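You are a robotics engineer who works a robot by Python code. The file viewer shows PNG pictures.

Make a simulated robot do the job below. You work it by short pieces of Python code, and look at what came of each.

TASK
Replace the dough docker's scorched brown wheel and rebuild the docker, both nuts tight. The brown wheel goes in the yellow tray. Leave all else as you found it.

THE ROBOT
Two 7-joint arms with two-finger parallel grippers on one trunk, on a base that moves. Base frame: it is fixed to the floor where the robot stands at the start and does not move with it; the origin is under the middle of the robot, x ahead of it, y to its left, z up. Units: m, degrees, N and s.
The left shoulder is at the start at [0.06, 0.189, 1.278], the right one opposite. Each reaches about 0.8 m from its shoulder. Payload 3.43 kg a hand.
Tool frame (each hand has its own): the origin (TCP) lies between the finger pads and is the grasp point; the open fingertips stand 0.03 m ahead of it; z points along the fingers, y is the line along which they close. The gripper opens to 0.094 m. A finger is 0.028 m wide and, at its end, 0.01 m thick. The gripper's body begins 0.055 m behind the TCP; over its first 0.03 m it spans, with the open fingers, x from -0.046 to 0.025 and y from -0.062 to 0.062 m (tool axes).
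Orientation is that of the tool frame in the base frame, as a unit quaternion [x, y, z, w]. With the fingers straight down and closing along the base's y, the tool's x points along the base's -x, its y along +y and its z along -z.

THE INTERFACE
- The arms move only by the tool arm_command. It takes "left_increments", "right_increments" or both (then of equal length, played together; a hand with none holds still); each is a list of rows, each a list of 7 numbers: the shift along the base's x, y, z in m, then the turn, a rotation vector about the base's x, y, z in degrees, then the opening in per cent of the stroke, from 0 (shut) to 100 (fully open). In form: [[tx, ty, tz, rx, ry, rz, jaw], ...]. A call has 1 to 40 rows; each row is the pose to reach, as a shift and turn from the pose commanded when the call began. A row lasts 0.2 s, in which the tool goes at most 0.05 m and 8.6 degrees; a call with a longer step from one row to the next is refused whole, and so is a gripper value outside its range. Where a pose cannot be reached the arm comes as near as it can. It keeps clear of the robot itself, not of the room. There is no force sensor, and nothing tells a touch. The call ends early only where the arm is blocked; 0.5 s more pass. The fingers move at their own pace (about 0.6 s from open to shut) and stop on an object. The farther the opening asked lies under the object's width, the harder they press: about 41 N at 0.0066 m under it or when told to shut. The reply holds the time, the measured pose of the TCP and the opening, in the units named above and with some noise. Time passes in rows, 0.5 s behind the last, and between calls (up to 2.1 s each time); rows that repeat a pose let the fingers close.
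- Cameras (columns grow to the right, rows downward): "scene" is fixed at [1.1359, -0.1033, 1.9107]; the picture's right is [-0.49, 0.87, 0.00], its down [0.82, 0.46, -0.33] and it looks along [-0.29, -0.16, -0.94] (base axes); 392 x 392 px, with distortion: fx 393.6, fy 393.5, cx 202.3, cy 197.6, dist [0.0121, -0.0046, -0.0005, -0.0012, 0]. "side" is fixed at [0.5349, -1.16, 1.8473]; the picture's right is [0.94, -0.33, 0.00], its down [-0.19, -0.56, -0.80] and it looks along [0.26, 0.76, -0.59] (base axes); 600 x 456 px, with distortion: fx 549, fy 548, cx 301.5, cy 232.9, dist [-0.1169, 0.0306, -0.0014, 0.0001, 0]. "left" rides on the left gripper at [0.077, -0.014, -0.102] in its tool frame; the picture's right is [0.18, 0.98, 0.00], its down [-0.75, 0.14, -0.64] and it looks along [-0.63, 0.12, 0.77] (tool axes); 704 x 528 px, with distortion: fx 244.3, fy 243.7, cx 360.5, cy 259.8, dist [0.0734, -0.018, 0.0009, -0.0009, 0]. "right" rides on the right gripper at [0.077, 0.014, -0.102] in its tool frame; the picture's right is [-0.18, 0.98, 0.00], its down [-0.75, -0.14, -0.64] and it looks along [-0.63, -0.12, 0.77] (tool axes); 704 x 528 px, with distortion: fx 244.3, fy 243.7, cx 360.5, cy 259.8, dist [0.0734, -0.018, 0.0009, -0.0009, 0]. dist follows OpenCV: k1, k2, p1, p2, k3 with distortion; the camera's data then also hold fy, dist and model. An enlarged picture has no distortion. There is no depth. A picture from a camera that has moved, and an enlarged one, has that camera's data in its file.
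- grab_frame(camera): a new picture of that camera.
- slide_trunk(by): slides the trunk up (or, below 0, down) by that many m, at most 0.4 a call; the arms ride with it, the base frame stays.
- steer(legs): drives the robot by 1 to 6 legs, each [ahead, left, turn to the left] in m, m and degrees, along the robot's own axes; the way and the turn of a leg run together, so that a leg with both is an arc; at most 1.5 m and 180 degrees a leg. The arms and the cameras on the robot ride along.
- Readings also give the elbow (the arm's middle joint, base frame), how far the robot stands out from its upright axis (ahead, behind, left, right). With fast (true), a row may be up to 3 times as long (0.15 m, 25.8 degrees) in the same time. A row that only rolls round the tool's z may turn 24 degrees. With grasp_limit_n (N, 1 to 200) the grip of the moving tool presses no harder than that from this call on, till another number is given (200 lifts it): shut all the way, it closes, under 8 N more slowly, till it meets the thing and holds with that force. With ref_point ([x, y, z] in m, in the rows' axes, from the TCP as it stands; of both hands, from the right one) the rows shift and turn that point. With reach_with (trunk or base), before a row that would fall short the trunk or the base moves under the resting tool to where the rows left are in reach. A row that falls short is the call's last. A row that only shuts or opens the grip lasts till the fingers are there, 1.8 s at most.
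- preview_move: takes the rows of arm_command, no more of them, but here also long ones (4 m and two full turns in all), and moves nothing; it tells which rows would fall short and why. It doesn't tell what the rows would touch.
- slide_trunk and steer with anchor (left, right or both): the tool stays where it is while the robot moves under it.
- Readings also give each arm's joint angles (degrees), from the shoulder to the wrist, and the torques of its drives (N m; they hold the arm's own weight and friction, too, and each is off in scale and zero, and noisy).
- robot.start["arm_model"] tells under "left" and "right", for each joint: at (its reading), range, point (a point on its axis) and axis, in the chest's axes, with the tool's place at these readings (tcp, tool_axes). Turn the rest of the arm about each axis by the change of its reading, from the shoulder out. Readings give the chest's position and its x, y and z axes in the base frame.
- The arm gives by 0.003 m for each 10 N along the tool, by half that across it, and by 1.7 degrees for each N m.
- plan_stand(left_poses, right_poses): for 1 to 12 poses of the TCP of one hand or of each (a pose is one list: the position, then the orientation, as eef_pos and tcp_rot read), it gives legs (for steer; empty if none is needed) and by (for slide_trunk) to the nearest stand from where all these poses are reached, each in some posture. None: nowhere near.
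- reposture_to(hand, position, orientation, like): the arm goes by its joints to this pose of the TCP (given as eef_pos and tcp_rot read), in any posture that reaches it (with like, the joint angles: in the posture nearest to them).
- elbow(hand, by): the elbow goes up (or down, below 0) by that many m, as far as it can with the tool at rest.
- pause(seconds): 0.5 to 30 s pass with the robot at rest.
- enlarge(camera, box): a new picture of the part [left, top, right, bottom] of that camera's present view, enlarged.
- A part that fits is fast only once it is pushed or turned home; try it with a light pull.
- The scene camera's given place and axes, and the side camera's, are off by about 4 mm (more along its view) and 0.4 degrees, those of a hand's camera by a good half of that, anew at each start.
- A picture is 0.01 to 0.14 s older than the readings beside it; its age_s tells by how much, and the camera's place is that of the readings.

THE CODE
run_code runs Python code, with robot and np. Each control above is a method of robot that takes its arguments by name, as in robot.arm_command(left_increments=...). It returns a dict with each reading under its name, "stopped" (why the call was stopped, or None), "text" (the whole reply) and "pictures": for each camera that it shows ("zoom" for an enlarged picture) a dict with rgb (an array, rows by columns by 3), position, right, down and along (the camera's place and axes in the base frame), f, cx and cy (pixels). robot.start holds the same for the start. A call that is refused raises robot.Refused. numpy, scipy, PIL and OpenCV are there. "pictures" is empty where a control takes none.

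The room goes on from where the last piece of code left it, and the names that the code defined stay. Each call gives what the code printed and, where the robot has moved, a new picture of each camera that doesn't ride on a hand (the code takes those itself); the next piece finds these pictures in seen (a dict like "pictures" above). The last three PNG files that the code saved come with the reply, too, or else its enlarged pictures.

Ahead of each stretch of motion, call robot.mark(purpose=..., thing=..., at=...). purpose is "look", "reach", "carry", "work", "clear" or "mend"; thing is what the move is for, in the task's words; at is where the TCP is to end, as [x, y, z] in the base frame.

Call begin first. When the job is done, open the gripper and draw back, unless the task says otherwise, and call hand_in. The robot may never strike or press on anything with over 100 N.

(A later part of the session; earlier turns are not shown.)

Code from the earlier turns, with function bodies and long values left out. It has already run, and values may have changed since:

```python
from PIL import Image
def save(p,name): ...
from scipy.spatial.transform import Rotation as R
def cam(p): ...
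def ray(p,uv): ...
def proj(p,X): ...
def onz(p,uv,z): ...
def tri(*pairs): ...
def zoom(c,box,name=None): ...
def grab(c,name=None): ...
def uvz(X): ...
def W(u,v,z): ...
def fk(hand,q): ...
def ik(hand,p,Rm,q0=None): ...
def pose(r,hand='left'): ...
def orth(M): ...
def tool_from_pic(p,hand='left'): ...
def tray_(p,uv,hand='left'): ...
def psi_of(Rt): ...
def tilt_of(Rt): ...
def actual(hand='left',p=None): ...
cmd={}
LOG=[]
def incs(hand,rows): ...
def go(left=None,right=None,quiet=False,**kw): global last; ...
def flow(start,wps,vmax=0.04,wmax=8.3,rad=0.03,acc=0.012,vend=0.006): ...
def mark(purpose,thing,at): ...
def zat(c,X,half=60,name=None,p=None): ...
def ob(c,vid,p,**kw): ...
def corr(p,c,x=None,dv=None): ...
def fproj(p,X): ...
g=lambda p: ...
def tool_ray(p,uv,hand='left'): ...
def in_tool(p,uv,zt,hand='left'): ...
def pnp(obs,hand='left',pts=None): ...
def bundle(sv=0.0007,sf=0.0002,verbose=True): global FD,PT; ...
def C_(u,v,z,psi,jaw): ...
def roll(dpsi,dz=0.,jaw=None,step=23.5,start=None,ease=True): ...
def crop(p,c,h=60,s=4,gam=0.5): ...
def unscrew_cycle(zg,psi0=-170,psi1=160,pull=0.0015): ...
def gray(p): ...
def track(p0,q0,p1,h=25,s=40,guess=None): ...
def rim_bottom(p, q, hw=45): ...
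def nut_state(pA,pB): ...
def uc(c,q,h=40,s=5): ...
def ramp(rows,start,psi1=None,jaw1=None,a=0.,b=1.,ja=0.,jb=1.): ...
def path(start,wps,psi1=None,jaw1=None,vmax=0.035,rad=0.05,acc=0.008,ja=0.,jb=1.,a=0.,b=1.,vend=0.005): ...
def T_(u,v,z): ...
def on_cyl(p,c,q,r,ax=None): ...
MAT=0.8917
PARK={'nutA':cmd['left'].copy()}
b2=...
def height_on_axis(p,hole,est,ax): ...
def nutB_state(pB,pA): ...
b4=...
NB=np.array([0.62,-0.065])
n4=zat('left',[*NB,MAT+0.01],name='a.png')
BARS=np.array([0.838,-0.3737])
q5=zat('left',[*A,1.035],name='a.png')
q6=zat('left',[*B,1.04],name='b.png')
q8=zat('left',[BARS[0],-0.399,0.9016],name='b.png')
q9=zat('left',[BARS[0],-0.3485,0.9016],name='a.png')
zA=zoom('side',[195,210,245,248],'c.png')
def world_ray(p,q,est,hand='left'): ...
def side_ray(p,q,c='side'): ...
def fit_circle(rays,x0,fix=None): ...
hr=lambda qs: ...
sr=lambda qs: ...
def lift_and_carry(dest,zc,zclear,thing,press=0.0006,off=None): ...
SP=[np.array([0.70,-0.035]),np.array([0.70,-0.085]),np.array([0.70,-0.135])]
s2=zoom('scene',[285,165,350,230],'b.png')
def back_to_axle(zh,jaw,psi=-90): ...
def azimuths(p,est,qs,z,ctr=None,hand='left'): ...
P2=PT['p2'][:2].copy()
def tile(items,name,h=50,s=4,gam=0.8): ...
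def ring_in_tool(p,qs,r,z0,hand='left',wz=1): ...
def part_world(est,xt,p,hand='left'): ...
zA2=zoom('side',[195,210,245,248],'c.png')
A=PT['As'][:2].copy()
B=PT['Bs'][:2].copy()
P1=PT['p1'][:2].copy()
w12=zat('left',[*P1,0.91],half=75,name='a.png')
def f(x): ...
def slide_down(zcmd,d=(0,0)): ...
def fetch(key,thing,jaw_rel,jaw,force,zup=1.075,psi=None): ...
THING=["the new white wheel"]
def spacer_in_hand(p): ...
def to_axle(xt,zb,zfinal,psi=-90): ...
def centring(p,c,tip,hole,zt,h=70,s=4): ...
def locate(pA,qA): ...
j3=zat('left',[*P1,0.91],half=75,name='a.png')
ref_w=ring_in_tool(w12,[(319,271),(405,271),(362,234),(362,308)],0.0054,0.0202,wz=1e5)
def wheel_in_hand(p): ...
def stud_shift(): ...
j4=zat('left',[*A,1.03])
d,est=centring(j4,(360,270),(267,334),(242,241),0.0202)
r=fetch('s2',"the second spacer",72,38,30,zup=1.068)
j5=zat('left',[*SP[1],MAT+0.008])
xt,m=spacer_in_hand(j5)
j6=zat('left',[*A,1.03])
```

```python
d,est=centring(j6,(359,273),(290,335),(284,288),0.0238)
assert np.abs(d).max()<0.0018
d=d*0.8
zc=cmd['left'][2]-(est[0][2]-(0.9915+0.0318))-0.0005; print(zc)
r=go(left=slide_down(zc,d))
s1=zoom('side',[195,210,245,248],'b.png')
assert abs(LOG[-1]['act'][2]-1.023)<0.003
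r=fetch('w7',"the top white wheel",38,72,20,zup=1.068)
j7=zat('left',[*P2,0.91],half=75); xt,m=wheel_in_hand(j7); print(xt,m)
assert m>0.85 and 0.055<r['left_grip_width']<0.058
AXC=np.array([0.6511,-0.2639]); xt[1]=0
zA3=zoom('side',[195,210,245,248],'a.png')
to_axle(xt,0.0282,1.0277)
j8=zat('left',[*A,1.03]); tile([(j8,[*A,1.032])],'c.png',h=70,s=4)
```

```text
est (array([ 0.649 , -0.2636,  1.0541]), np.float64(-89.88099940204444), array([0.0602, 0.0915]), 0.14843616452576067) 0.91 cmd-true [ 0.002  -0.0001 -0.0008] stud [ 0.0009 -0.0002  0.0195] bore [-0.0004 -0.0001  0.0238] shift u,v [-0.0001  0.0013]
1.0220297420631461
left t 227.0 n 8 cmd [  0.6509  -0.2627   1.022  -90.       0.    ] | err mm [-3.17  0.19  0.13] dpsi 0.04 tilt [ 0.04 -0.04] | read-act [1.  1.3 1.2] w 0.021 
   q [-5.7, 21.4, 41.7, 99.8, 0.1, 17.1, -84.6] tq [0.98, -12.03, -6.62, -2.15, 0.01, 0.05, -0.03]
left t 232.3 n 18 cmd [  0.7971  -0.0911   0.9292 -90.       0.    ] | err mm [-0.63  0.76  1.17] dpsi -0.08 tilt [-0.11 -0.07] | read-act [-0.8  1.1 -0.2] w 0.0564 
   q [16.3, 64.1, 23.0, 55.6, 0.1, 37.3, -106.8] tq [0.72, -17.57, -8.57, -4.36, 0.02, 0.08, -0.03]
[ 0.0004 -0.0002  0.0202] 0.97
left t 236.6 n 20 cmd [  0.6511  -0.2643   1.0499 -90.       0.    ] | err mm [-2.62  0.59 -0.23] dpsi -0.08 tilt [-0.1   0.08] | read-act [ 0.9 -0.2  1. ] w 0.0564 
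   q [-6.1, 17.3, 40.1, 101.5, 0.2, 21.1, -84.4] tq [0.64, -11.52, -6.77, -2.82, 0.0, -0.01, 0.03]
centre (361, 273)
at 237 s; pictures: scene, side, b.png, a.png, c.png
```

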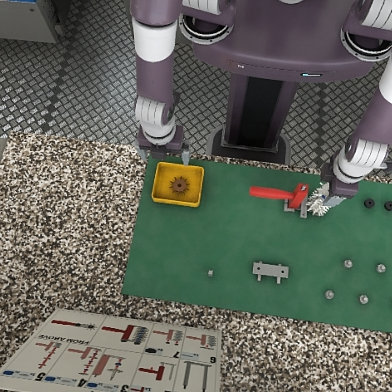

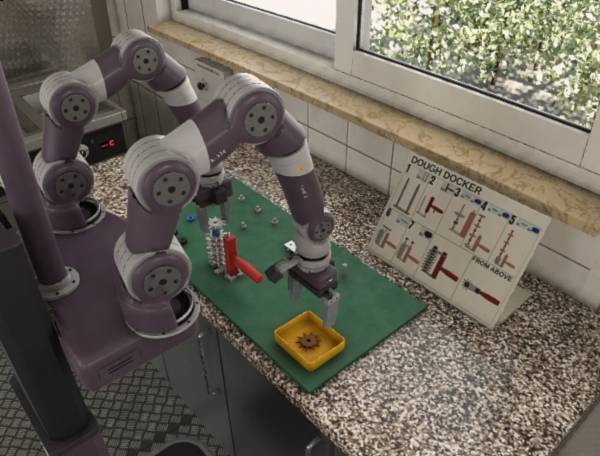

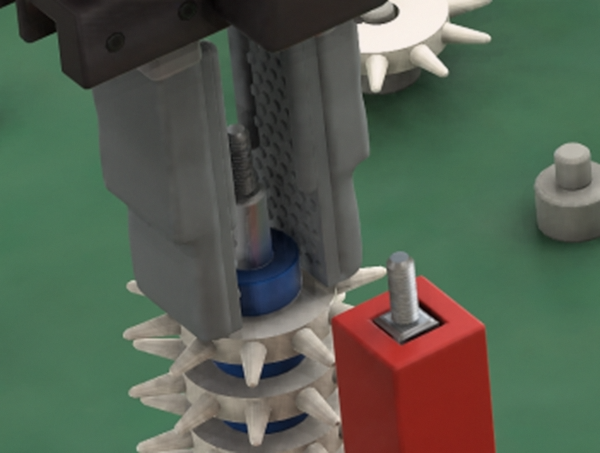

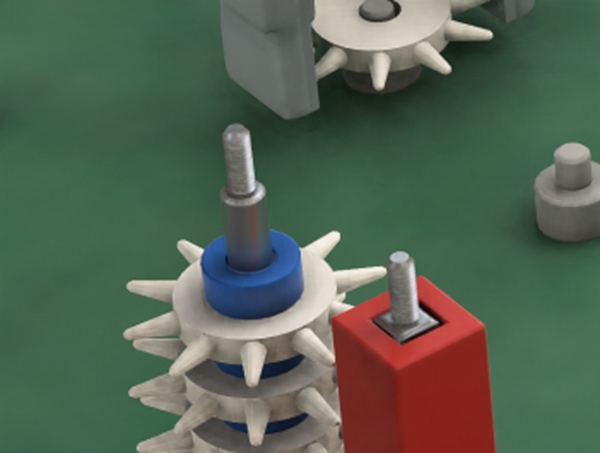

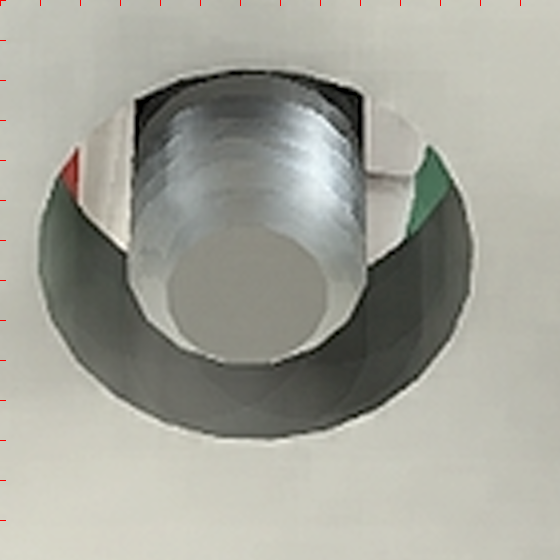

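```python
d,est=centring(j8,(361,273),(248,295),(256,254),0.0202)
assert np.abs(d).max()<0.0022
d=d*0.8
zc=cmd['left'][2]-(est[0][2]-(0.9995+0.0278))-0.0007; print(zc)
r=go(left=slide_down(zc,d))
s1=zoom('side',[195,210,245,248],'b.png')
assert abs(LOG[-1]['act'][2]-1.0273)<0.003
r=fetch('s1',"the top spacer",72,38,30,zup=1.068)
j9=zat('left',[*SP[0],MAT+0.008]); xt,m=spacer_in_hand(j9); print(xt,m)
assert m>0.85 and 0.0195<r['left_grip_width']<0.0225
AXC=np.array([0.6510,-0.2633]); xt[1]=0
zA3=zoom('side',[195,210,245,248],'a.png')
to_axle(xt,0.0316,1.039)
j10=zat('left',[*A,1.03]); tile([(j10,[*A,1.032])],'c.png',h=70,s=4)
```

```text
est (array([ 0.6495, -0.2643,  1.0505]), np.float64(-90.036761983129), array([-0.0866,  0.0553]), 0.3249065612005618) 0.9 cmd-true [ 0.0016 -0.     -0.0006] stud [ 0.0016 -0.0006  0.016 ] bore [ 0.0001 -0.0001  0.0202] shift u,v [-0.0005  0.0015]
1.0259569882128345
left t 238.1 n 7 cmd [  0.6507  -0.2632   1.026  -90.       0.    ] | err mm [-3.92  1.38  1.08] dpsi -0.03 tilt [-0.26 -0.07] | read-act [ 1.3 -0.8 -0.7] w 0.0564 
   q [-5.9, 20.6, 41.8, 99.9, 0.3, 17.8, -84.7] tq [0.43, -12.03, -6.63, -2.54, 0.09, -0.02, -0.06]
left t 243.9 n 19 cmd [  0.7022  -0.0365   0.9223 -90.       0.    ] | err mm [-2.21  1.12 -0.16] dpsi -0.09 tilt [-0.08 -0.04] | read-act [ 0.  -0.  -0.4] w 0.021 
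   q [26.9, 52.1, 33.7, 70.8, 0.1, 23.4, -117.3] tq [0.66, -15.77, -7.32, -3.13, 0.02, 0.0, 0.05]
[-0.0002  0.0002  0.0238] 0.98
left t 248.3 n 20 cmd [  0.651   -0.2631   1.0533 -90.       0.    ] | err mm [-2.74  0.51  1.54] dpsi -0.08 tilt [-0.12 -0.05] | read-act [0.6 1.3 0.4] w 0.021 
   q [-5.8, 16.7, 39.8, 101.9, 0.0, 21.6, -84.5] tq [0.57, -11.53, -6.89, -2.76, 0.1, -0.01, -0.04]
centre (361, 272)
at 248 s; pictures: scene, side, b.png, a.png, c.png
```

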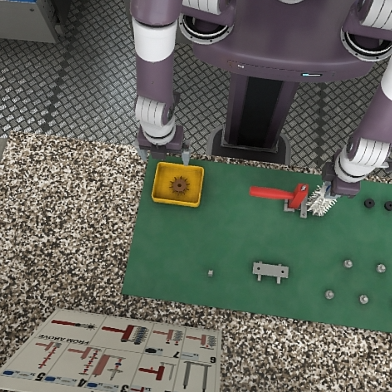

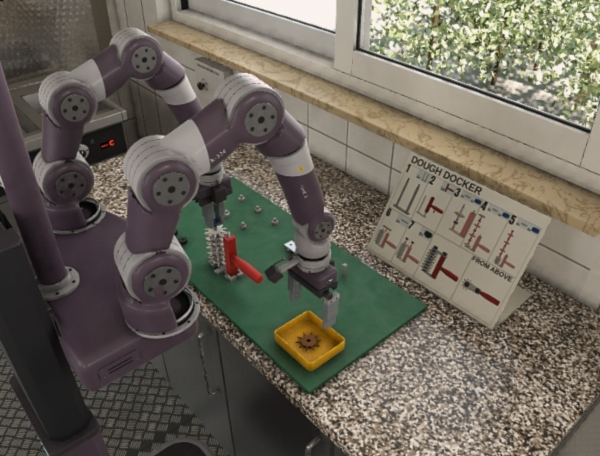

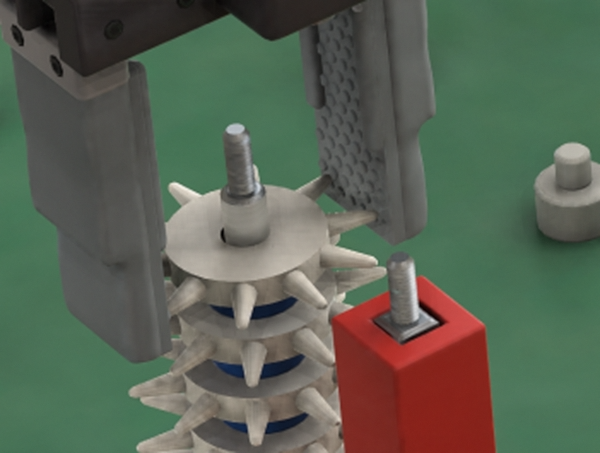

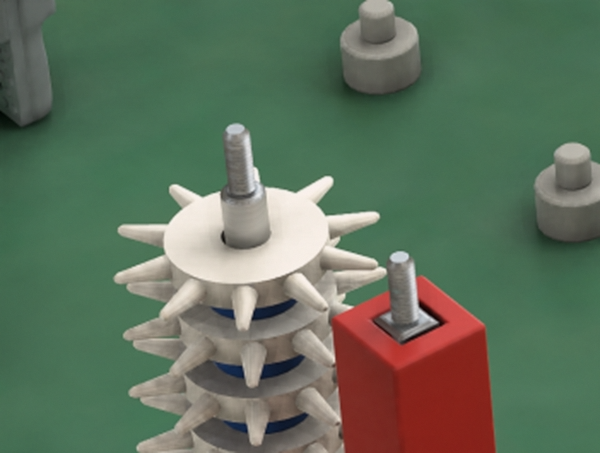

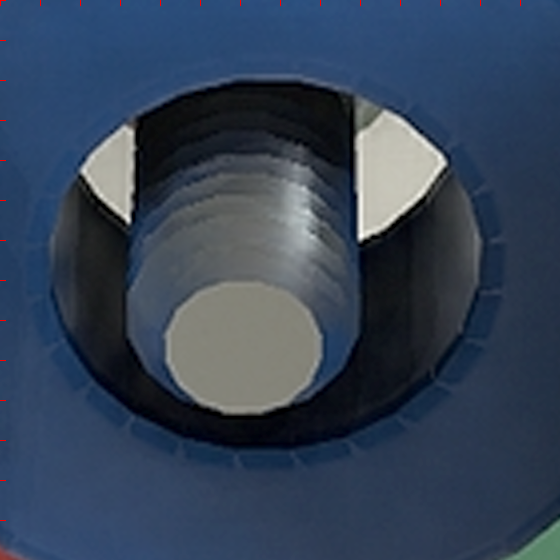

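```python
d,est=centring(j10,(361,272),(243,347),(265,262),0.0238)
assert np.abs(d).max()<0.0018
d=d*0.7
zc=cmd['left'][2]-(est[0][2]-(1.0075+0.0316))-0.0005; print(zc)
r=go(left=slide_down(zc,d))
s1=zoom('side',[195,210,245,248],'b.png')
assert abs(LOG[-1]['act'][2]-1.039)<0.003
c=cmd['left'].copy(); mark('clear',THING[0],[*A,1.085]); o=c.copy(); o[4]=38
go(left=[o],quiet=True)
t=PARK['plate'].copy(); t[4]=46; THING[0]="the docker's top plate"; mark('reach',THING[0],[*BARS,0.927])
rows=path(o,[[o[0],o[1],1.088],[0.785,-0.345,1.088],[t[0],t[1],1.0],t[:3]],jaw1=46,rad=[0.018,0.05,0.035],ja=0.4,jb=0.6,acc=0.007,vend=0.003)
pv=robot.preview_move(left_increments=incs('left',rows))['text']; assert 'every row is in reach' in pv,pv
r=go(left=rows+[t,np.r_[t[:4],0]],grasp_limit_n=200)
m1=zat('left',[BARS[0],-0.3485,0.9016],name='a.png'); m2=zat('left',[BARS[0],-0.399,0.9016])
def plate_in_hand(pA,pB):
    qa,ma=track(q9,(374.5,194.5),pA,52,30); qb,mb=track(q8,(346.5,346.5),pB,(42,34),30)
    return in_tool(pA,qa,0.0221),in_tool(pB,qb,0.0221),round(ma,2),round(mb,2)
print(plate_in_hand(q5,q6)); print(plate_in_hand(m1,m2))
```

```text
est (array([ 0.6493, -0.2624,  1.0543]), np.float64(-90.03515907574383), array([-0.1042, -0.0267]), 0.31381887985426105) 0.9 cmd-true [ 0.0017 -0.0007 -0.001 ] stud [-0.0003 -0.0004  0.0198] bore [-0.0002  0.0002  0.0238] shift u,v [-0.0005 -0.0001]
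1.0375537706925126
left t 249.9 n 6 cmd [  0.6506  -0.2632   1.0376 -90.       0.    ] | err mm [-2.45  0.3   1.61] dpsi -0.10 tilt [-0.07  0.01] | read-act [0.4 1.4 0.5] w 0.021 
   q [-5.8, 18.8, 40.8, 100.9, 0.3, 19.6, -84.8] tq [1.06, -10.33, -6.49, -2.75, -0.21, -0.04, 0.06]
left t 254.8 n 17 cmd [  0.8402  -0.374    0.9261 -90.       0.    ] | err mm [-2.52  0.05  1.95] dpsi -0.06 tilt [-0.22 -0.07] | read-act [-0.   2.6  0.8] w 0.0269 
   q [-15.7, 75.8, 14.5, 42.3, 0.1, 47.6, -74.7] tq [1.03, -19.22, -8.6, -4.74, -0.1, -0.05, 0.02]
(array([ 0.0332, -0.0006,  0.0221]), array([-0.0307, -0.    ,  0.0221]), 0.33, 0.82)
(array([ 0.0327, -0.0002,  0.0221]), array([-0.0287, -0.0002,  0.0221]), 0.97, 0.97)
at 255 s; pictures: scene, side, b.png, a.png
```

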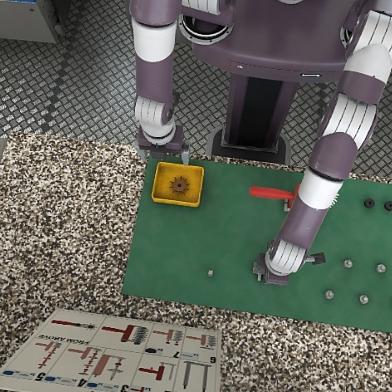

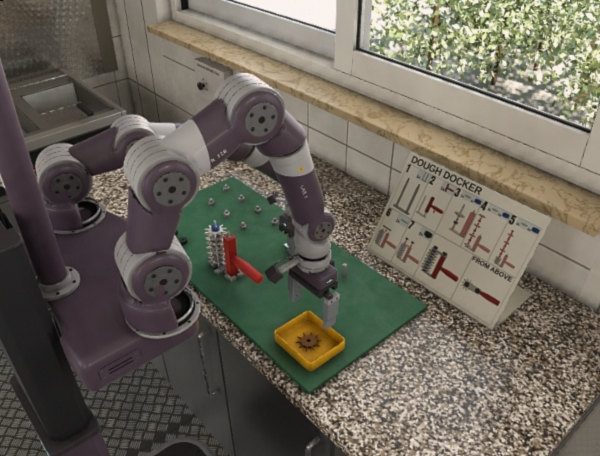

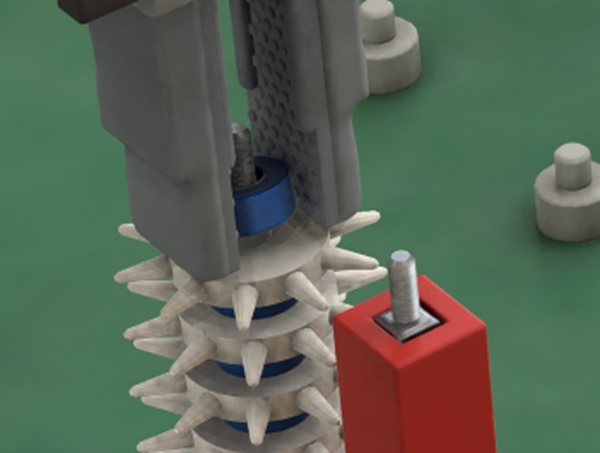

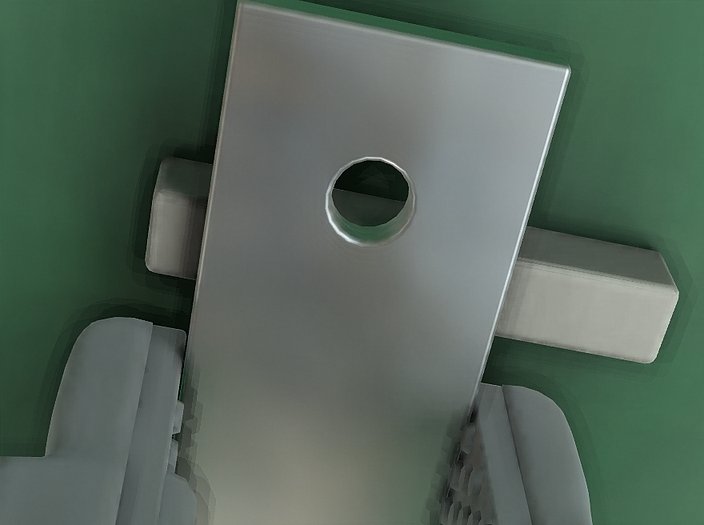

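```python
zA4=zoom('side',[195,210,245,248],'a.png'); zoom('scene',[285,165,350,230],'b.png')
Image.fromarray(np.hstack([crop(zA,(245,215),100,3,0.8),crop(zA4,(245,215),100,3,0.8)])).save('c.png')
```

```text
at 255 s; pictures: a.png, b.png, c.png
```

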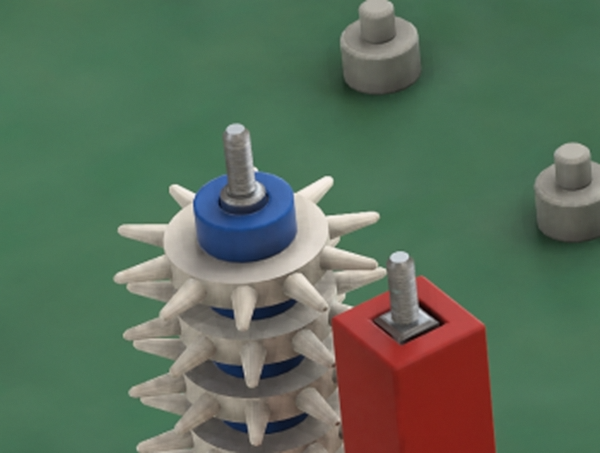

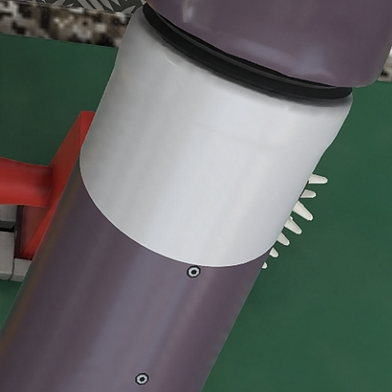

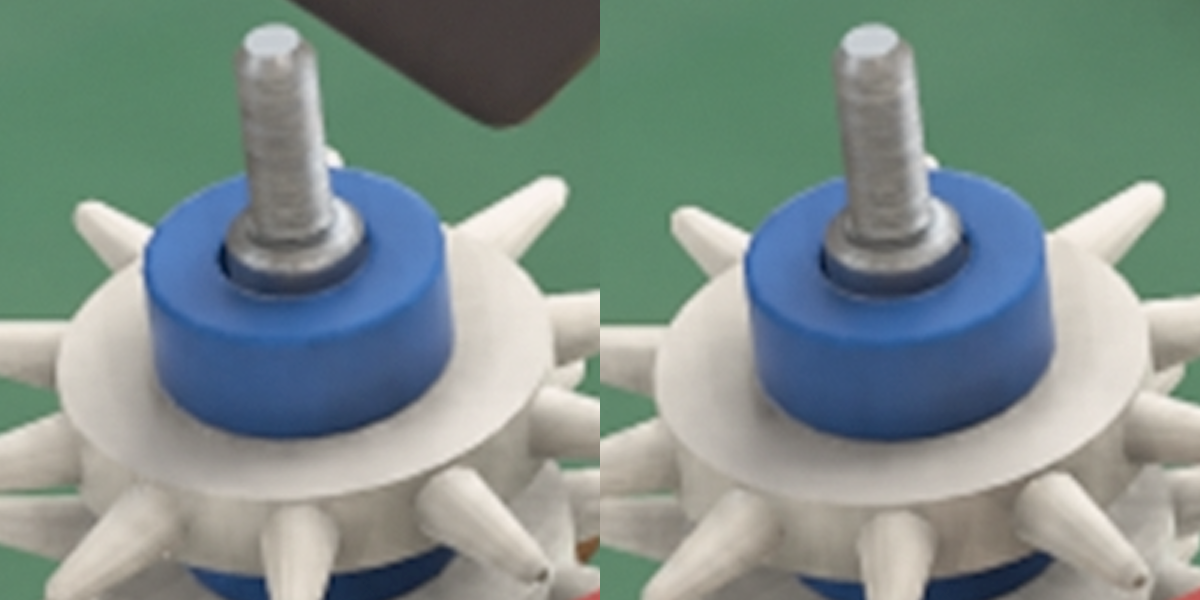

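```python
ra,rb=in_tool(q9,(374.5,194.5),0.0221),in_tool(q8,(346.5,346.5),0.0221); sep=np.linalg.norm(ra-rb); print('ref',ra,rb,sep)
qa,_=track(q9,(374.5,194.5),m1,52,30); qb,_=track(q8,(346.5,346.5),m2,(42,34),30)
zs_=np.linspace(0.019,0.026,141); zp=zs_[np.argmin([abs(np.linalg.norm(in_tool(m1,qa,z)-in_tool(m2,qb,z))-sep) for z in zs_])]
ha,hb=in_tool(m1,qa,zp),in_tool(m2,qb,zp); mid=(ha+hb)/2; print(zp,ha,hb,mid,'yaw in hand',np.degrees(np.arctan2((ha-hb)[1],(ha-hb)[0])))
M=(A+B)/2; OFF=np.array([0.0018,-0.0008,-0.0008])
tgt=M-np.array([mid[1],mid[0]]); zh=1.0347+0.002+zp+0.003
mark('carry',THING[0],[*M,1.0455]); c=cmd['left'].copy()
rows=path(c,[[c[0],c[1],1.0],[0.785,-0.35,1.095],T_(*tgt,1.095),T_(*tgt,zh+0.005)],rad=[0.035,0.05,0.02],acc=0.006,vend=0.003)
e=C_(*tgt,zh,-90,0)
go(left=rows+[(rows[-1]+e)/2,e])
m3=zat('left',[*A,1.038],name='a.png'); m4=zat('left',[*B,1.038]); tile([(m3,[*A,1.038]),(m4,[*B,1.038])],'b.png',h=65,s=4); s1=zoom('side',[195,205,245,243],'c.png')
```

```text
ref [ 0.0312 -0.0002  0.0221] [-0.0306 -0.0001  0.0221] 0.061827227118831714
0.022949999999999998 [ 0.0324 -0.0001  0.0229] [-0.0295 -0.0001  0.0229] [ 0.0014 -0.0001  0.0229] yaw in hand -0.07119076979395993
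left t 258.6 n 17 cmd [  0.6507  -0.2958   1.0618 -90.       0.    ] | err mm [-2.53  2.08  0.85] dpsi -0.11 tilt [-0.15  0.12] | read-act [-0.8  0.5 -0.5] w 0.0269 
   q [-11.2, 15.9, 39.3, 101.2, 0.1, 23.6, -79.2] tq [0.68, -11.99, -7.36, -2.96, 0.01, -0.04, -0.05]
centre (364, 256)
centre (359, 264)
at 259 s; pictures: scene, side, a.png, b.png, c.png
```

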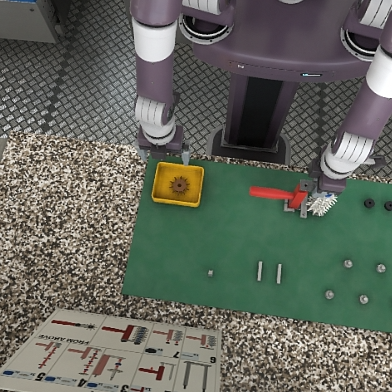

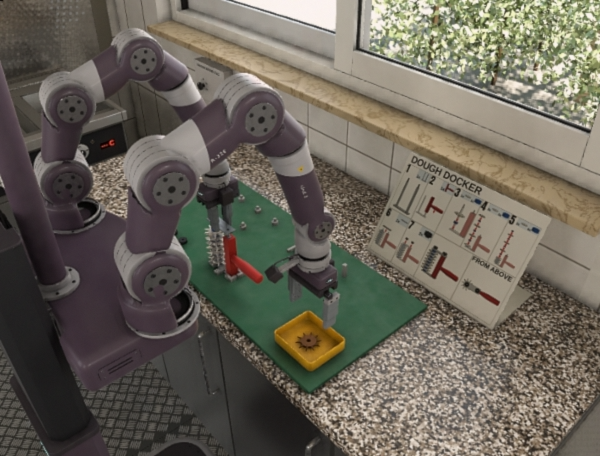

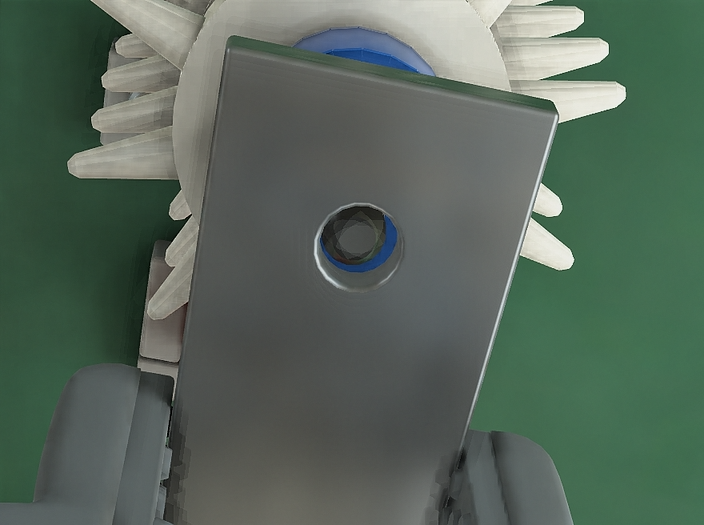

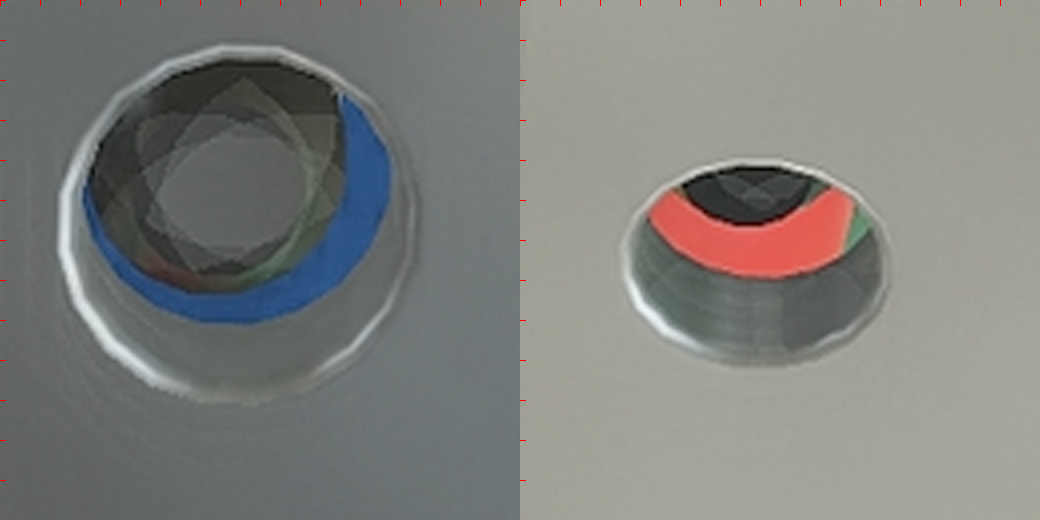

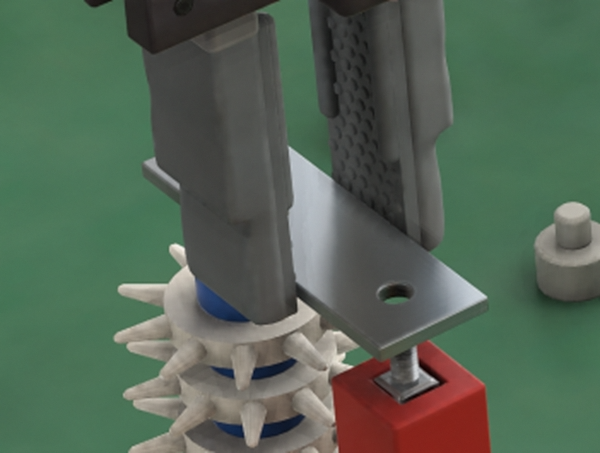

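```python
qA=uc((364,256),(219,188),65,4); qB=uc((359,264),(228,175),65,4)
est=pnp([(m3,'As',qA),(m4,'Bs',qB)]); zt=est[0][2]-1.0347
sa,sb=in_tool(m3,qA,zt),in_tool(m4,qB,zt); ha,hb=in_tool(m3,uc((364,256),(239,224),65,4),zp),in_tool(m4,uc((359,264),(236,263),65,4),zp)
print(est,'cmd-true',cmd['left'][:3]-est[0]); print('A',sa-ha,'B',sb-hb)
dm=((sa-ha)+(sb-hb))/2; d=np.array([dm[1],dm[0]]); dps=np.degrees(((sa-ha)[1]-(sb-hb)[1])/0.0617); print(d,dps)
assert np.abs(d).max()<0.0015
c=cmd['left'].copy(); c[:2]+=d*0.8; c[3]-=np.clip(dps,-0.5,0.5)*0.7
ze=c[2]-(est[0][2]-(1.0195+zp+0.003))-0.0006; print(ze)
rows=[c,c+[0,0,-0.002,0,0],c+[0,0,-0.0045,0,0]]
go(left=rows)
m5=zat('left',[*A,1.035]); m6=zat('left',[*B,1.035]); tile([(m5,[*A,1.035]),(m6,[*B,1.035])],'b.png',h=65,s=4)
```

```text
(array([ 0.6491, -0.2939,  1.063 ]), np.float64(-90.04336005136828), array([-0.146 ,  0.1087]), 0.42434881993198575) cmd-true [ 0.0016 -0.0019 -0.0011]
A [-0.0012 -0.      0.0053] B [-0.0012 -0.0002  0.0053]
[-0.0001 -0.0012] 0.16501504908449696
1.0437073385422104
left t 259.5 n 3 cmd [  0.6506  -0.2967   1.0574 -90.1155   0.    ] | err mm [-2.82  2.72 -0.39] dpsi 0.07 tilt [-0.14  0.01] | read-act [-0.  -0.1  0. ] w 0.0269 
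   q [-11.3, 16.7, 39.8, 100.9, 0.1, 22.8, -79.1] tq [0.49, -11.63, -7.23, -3.23, -0.04, -0.03, 0.04]
centre (359, 259)
centre (356, 265)
at 260 s; pictures: scene, side, b.png
```

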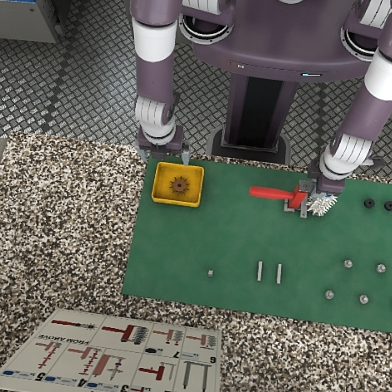

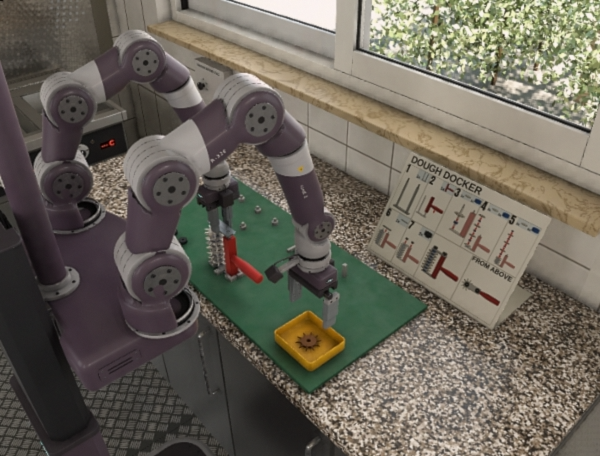

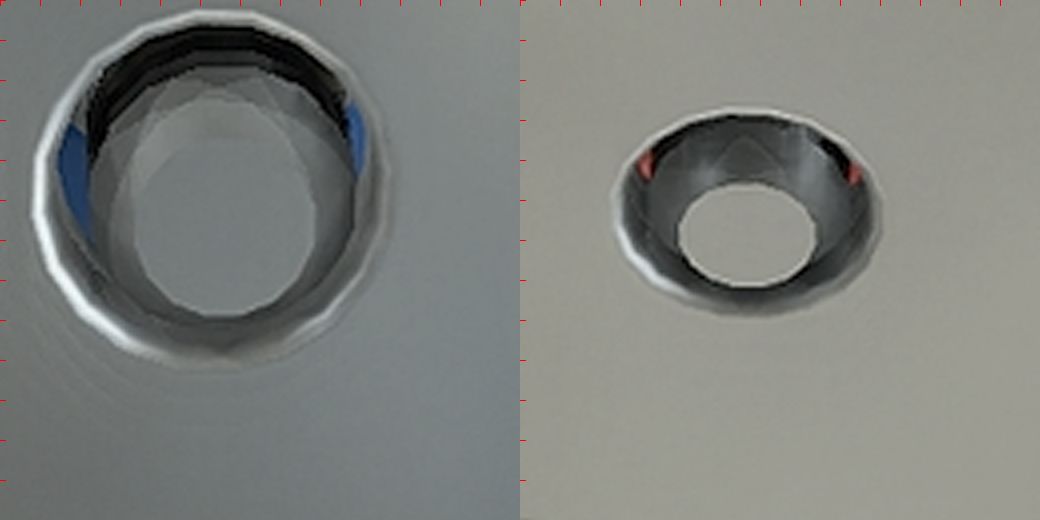

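```python
c=cmd['left'].copy(); c[1]-=0.0006; c[0]+=0.0002; e=c.copy(); e[2]=ze
go(left=flow(c,[e],vmax=0.005,acc=0.002,vend=0.002))
m7=zat('left',[*A,1.025],name='a.png'); s1=zoom('side',[195,210,245,248],'b.png')
```

```text
left t 260.5 n 4 cmd [  0.6508  -0.2973   1.0437 -90.1155   0.    ] | err mm [-2.27  1.59  0.42] dpsi -0.09 tilt [-0.17  0.02] | read-act [0.8 1.9 1.3] w 0.0269 
   q [-11.6, 18.6, 40.5, 99.8, 0.0, 21.3, -78.8] tq [-0.19, -9.94, -6.53, -3.26, 0.13, -0.33, 0.07]
at 261 s; pictures: scene, side, a.png, b.png
```

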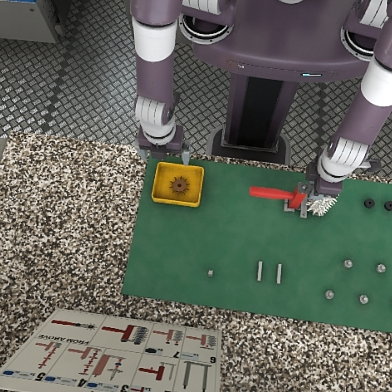

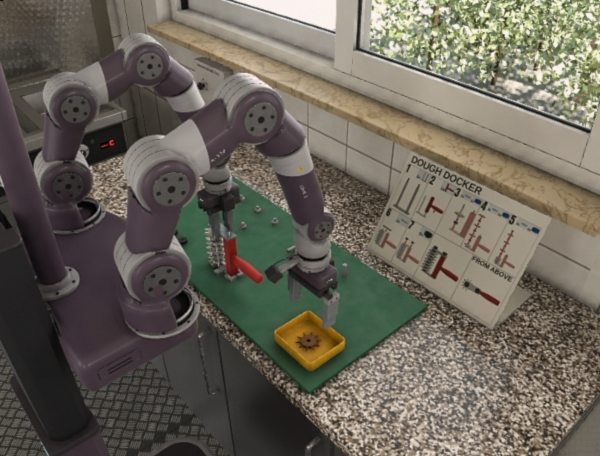

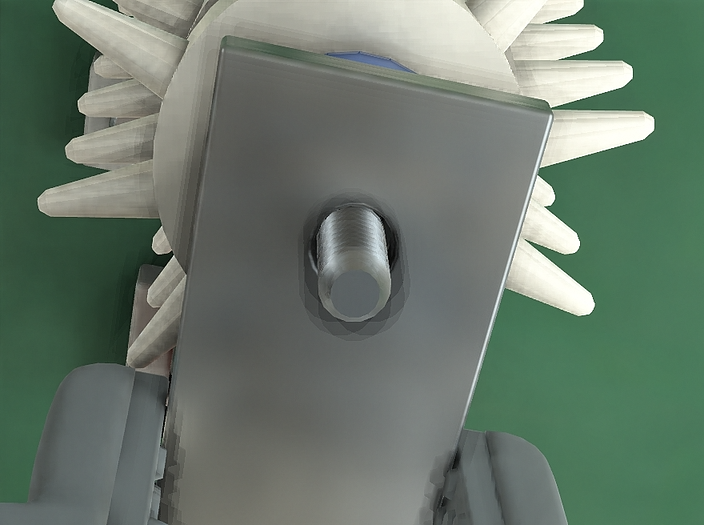

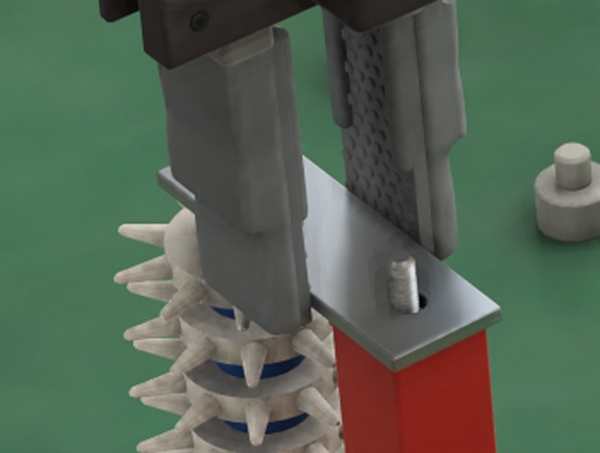

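```python
OFF=np.array([0.0022,-0.0015,-0.0008])
c=cmd['left'].copy(); mark('clear',THING[0],[*M,1.085]); o=c.copy(); o[4]=46
go(left=[o],quiet=True)
m8=zat('left',[*A,1.025]); m9=zat('left',[*B,1.025])
t=PARK['nutB'].copy(); t[4]=42; t[2]=0.9242; THING[0]="the docker's handle-side nut"; mark('reach',THING[0],[*NB,0.925])
rows=path(o,[[o[0],o[1],1.095],[t[0],t[1],1.095],t[:3]],jaw1=42,psi1=t[3],rad=[0.02,0.07],ja=0.4,jb=0.5,acc=0.007,vend=0.003,a=0.15,b=0.88)
r=go(left=rows+[t,np.r_[t[:4],0]])
u1=zat('left',[*NB,MAT+0.01],name='a.png'); zA5=zoom('side',[195,210,245,248],'b.png'); zoom('scene',[285,165,350,230],'c.png')
q,m=track(n4,(360.5,292),u1,45,30); print(q,m,in_tool(u1,q,0.0193),in_tool(n4,(360.5,292),0.0193))
```

```text
left t 266.0 n 19 cmd [ 0.6227 -0.0665  0.9242 10.      0.    ] | err mm [-2.23  0.78  0.43] dpsi 0.23 tilt [-0.15  0.04] | read-act [-0.8  0.9  0.7] w 0.0232 
   q [28.5, 39.5, 44.8, 86.2, -0.9, 9.4, -17.7] tq [0.52, -13.74, -6.38, -2.13, 0.12, 0.05, -0.06]
[348.6137 286.4763] 0.9834066033363342 [-0.0003 -0.0001  0.0193] [-0.0003 -0.0001  0.0193]
at 266 s; pictures: scene, side, a.png, b.png, c.png
```

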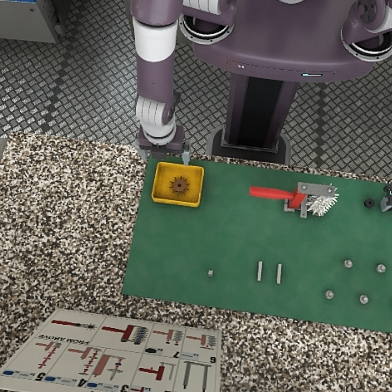

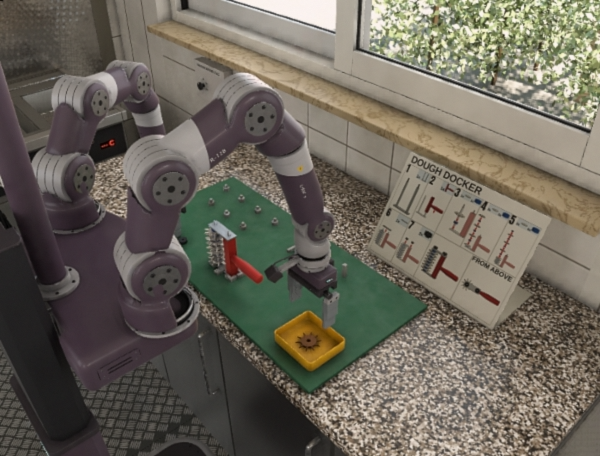

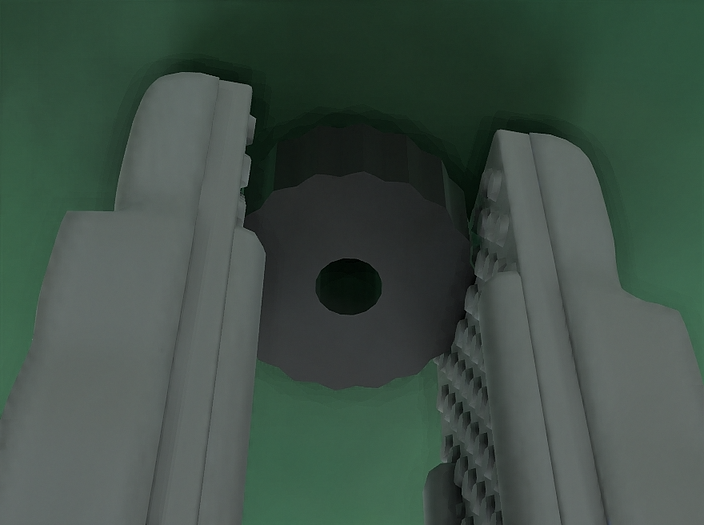

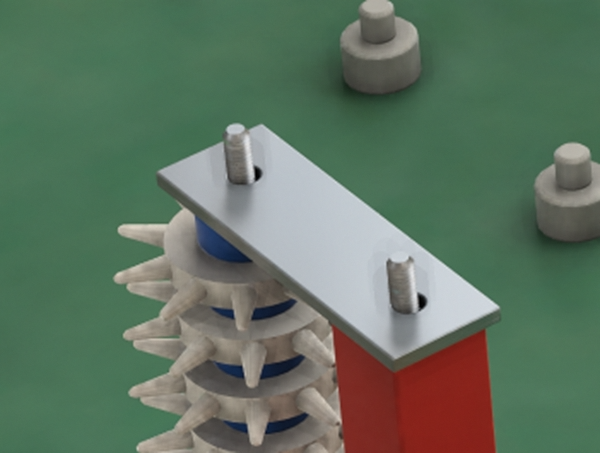

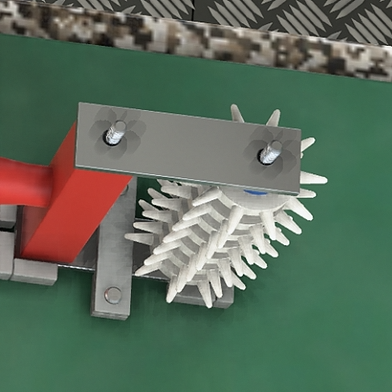

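```python
OFF=np.array([0.0024,-0.0012,-0.0008])
mark('carry',THING[0],[*B,1.0605]); c=cmd['left'].copy()
rows=path(c,[[c[0],c[1],1.105],T_(*B,1.105),T_(*B,1.078)],psi1=150,rad=[0.07,0.02],acc=0.006,vend=0.003,a=0.08,b=0.95)
go(left=rows+[rows[-1]])
u2=zat('left',[*B,1.035],name='a.png'); u3=zat('left',[*A,1.03],name='b.png')
tile([(m8,[*A,1.03]),(m9,[*B,1.03])],'c.png',h=130,s=2)
```

```text
left t 270.9 n 21 cmd [  0.6512  -0.3256   1.0772 150.       0.    ] | err mm [-1.86  1.86  2.24] dpsi 0.06 tilt [0.22 0.04] | read-act [-0.5  0.1 -0.1] w 0.0232 
   q [-16.3, 15.3, 36.8, 101.5, -0.3, 26.2, 166.3] tq [0.71, -11.15, -7.06, -3.45, -0.04, -0.02, 0.06]
centre (361, 283)
centre (354, 291)
at 271 s; pictures: scene, side, a.png, b.png, c.png
```

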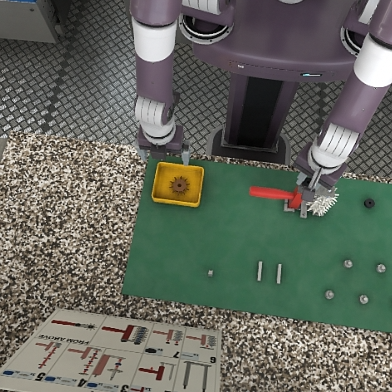

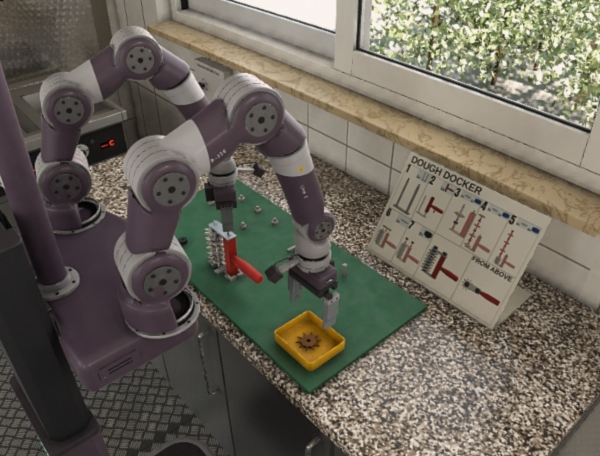

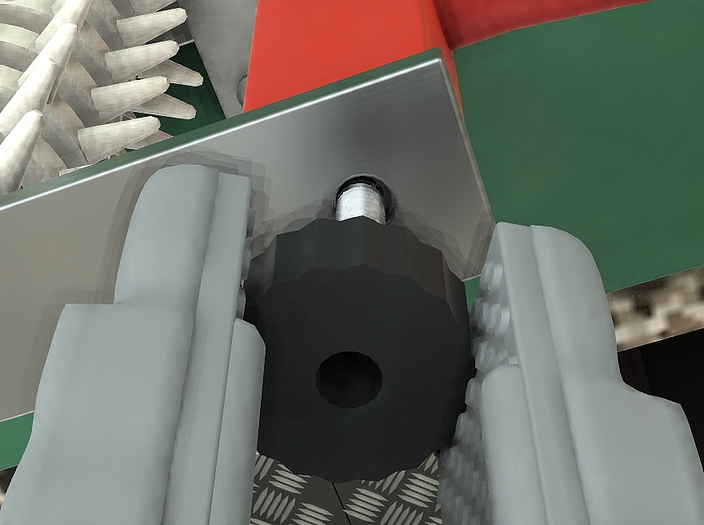

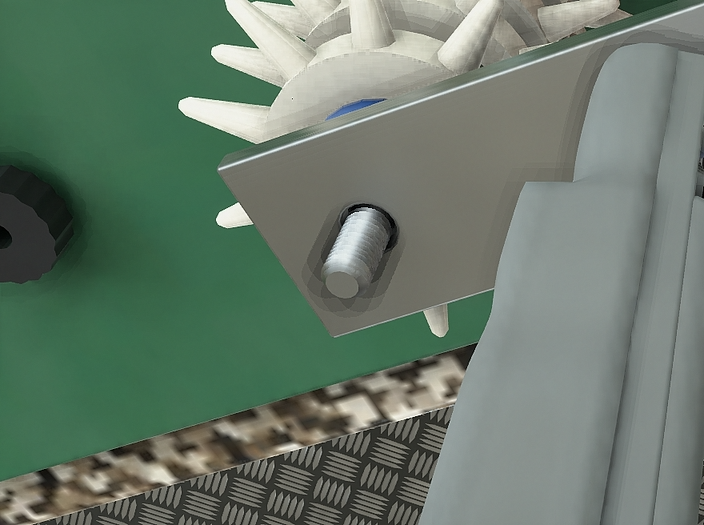

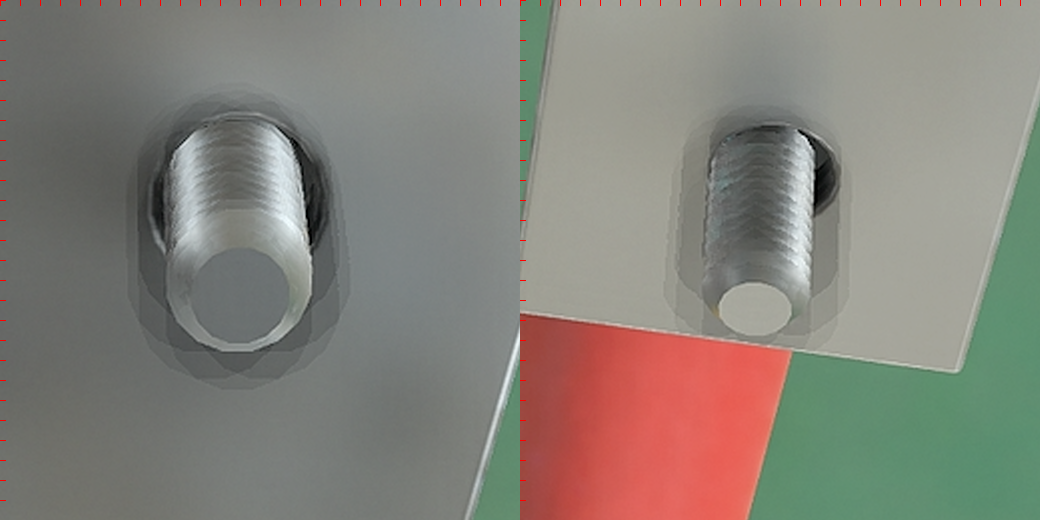

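```python
e8=pnp([(m8,'As',(351,300.5)),(m9,'Bs',(341.5,315.5))]); print(e8)
def at_z(p,q,est,z):
    o,v=world_ray(p,q,est); return o+v*(z-o[2])/v[2]
qAf,m=track(m7,(540,115),m8,22,25); qAf+=[13,-5]
PL={'cBf':at_z(m9,(444.5,347.5),e8,1.0223),'cAf':at_z(m8,qAf,e8,1.0223)}; print(PL,m,PT['cBf'],PT['cAf'])
pts=dict(PT,**PL)
est=pnp([(u3,'As',(342,284)),(u3,'cAf',(218,169)),(u2,'cBf',(442,59))],pts=pts); print(est,'cmd-true',cmd['left'][:3]-est[0])
xh=in_tool(u2,(349,379.5),0.0195); print('nut in hand',xh)
Xn=part_world(est,[xh[0],xh[1],0.034],u2); print('nut',Xn,'stud',B,'d',B-Xn[:2])
# shaft's sideways place, straight from the picture
o,v=tool_ray(u2,(361,207)); zt=est[0][2]-1.0232; print('shaft in tool',o+v*(zt-o[2])/v[2])
_,Rr=tool_from_pic(u2); Rr=R.from_euler('z',np.radians(est[1]-psi_of(Rr))).as_matrix()@Rr
print('stud predicted in tool',Rr.T@W(*(np.r_[B,1.0232]-est[0])))
```

```text
(array([ 0.6498, -0.2954,  1.0446]), np.float64(-90.05615193139681), array([-0.2033,  0.0703]), 0.6797569247870168)
{'cBf': array([ 0.6633, -0.339 ,  1.0223]), 'cAf': array([ 0.663 , -0.2493,  1.0223])} 0.9586604833602905 [ 0.6623 -0.3381  1.0224] [ 0.6626 -0.2491  1.0222]
(array([ 0.6495, -0.3237,  1.0793]), np.float64(150.17683320165116), array([0.2433, 0.1012]), 0.8205142012186398) cmd-true [ 0.0017 -0.0019 -0.0021]
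nut in hand [-0.0004 -0.0001  0.0195]
nut [ 0.6493 -0.3234  1.0453] stud [ 0.6488 -0.3244] d [-0.0005 -0.001 ]
shaft in tool [0.0005 0.0011 0.0561]
stud predicted in tool [-0.0005  0.0011  0.0561]
at 271 s; pictures: none, as the robot has not moved
```

```python
d=B-Xn[:2]; c=cmd['left'].copy(); c[:2]+=d
rows=[np.r_[c[:2],z,c[3:]] for z in (1.0755,1.0725,1.070,1.068,1.0662,1.0648)]
go(left=rows)
REFB=(u2,u3)
def poseB():
    a=zat('left',[*B,1.035]); b=zat('left',[*A,1.03]); pts=dict(PT,**PL); obs=[]; ms=[]
    for ref,p,n,q,h in [(u3,b,'As',(342,284),22),(u3,b,'cAf',(218,169),22),(u2,a,'cBf',(442,59),25)]:
        g_=proj(corr(p,'left'),W(*pts[n]))[0]; qq,m=track(ref,q,p,h,30,guess=g_); obs.append((p,n,qq)); ms.append(round(m,2))
    return pnp(obs,pts=pts),ms,a,b
est,ms,u4,u5=poseB(); print(est,ms,'cmd-true',cmd['left'][:3]-est[0]); save(u4,'a.png')
```

```text
left t 272.6 n 6 cmd [  0.6506  -0.3265   1.0648 150.       0.    ] | err mm [-2.24  1.15  0.63] dpsi 0.03 tilt [0.17 0.1 ] | read-act [-0.5  0.8 -0.5] w 0.0232 
   q [-16.5, 17.0, 37.7, 100.7, -0.4, 24.3, 166.5] tq [1.27, -11.95, -7.24, -3.11, 0.04, -0.06, -0.02]
(array([ 0.6491, -0.3248,  1.0662]), np.float64(150.1379997153464), array([0.2021, 0.1851]), 0.9049271162429973) [0.96, 0.97, 0.9] cmd-true [ 0.0015 -0.0018 -0.0014]
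at 273 s; pictures: scene, side, a.png
```

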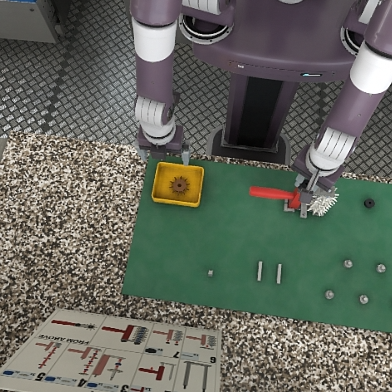

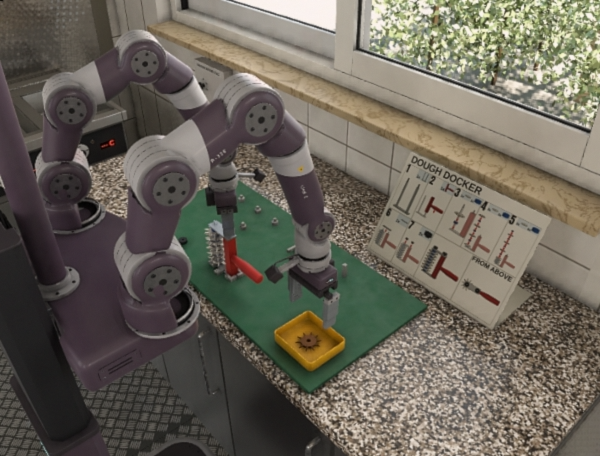

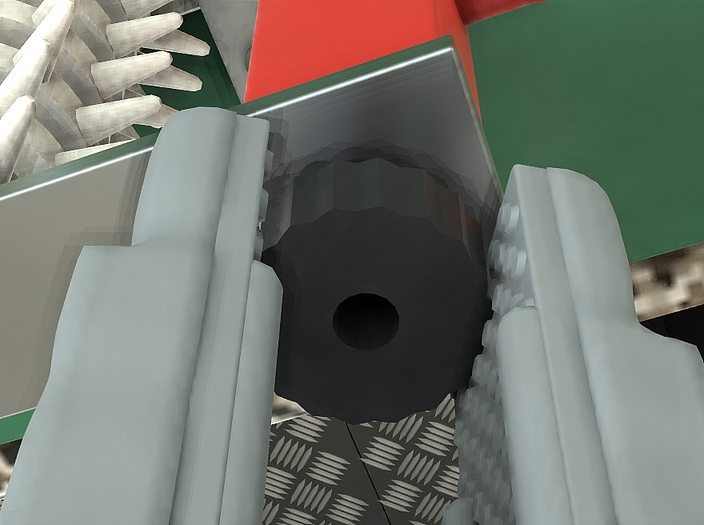

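```python
c=cmd['left'].copy(); c[0]+=0.0002
go(left=[np.r_[c[:2],z,c[3:]] for z in (1.0628,1.0608,1.0592,1.0580)])
est,ms,u6,u7=poseB(); print(est,ms,'cmd-true',cmd['left'][:3]-est[0]); save(u6,'a.png')
def hole_crop(p,name=None):
    q=(p['cx'],p['cy']-181.5*p['f']/1458.3); return crop(p,q,50,4,0.45)
Image.fromarray(np.hstack([hole_crop(b2),hole_crop(b4),hole_crop(u6)])).save('b.png')
```

```text
left t 273.6 n 4 cmd [  0.6508  -0.3265   1.058  150.       0.    ] | err mm [-1.62  1.32  1.27] dpsi 0.06 tilt [0.29 0.11] | read-act [-0.3  1.3  0.1] w 0.0233 
   q [-16.4, 17.9, 38.1, 100.3, -0.2, 23.4, 166.3] tq [0.51, -11.31, -7.49, -3.31, -0.09, 0.18, -0.01]
(array([ 0.6489, -0.3247,  1.0596]), np.float64(150.1418477515491), array([0.319 , 0.1715]), 0.9118402009089736) [0.94, 0.97, 0.84] cmd-true [ 0.002  -0.0018 -0.0016]
at 274 s; pictures: scene, side, a.png, b.png
```

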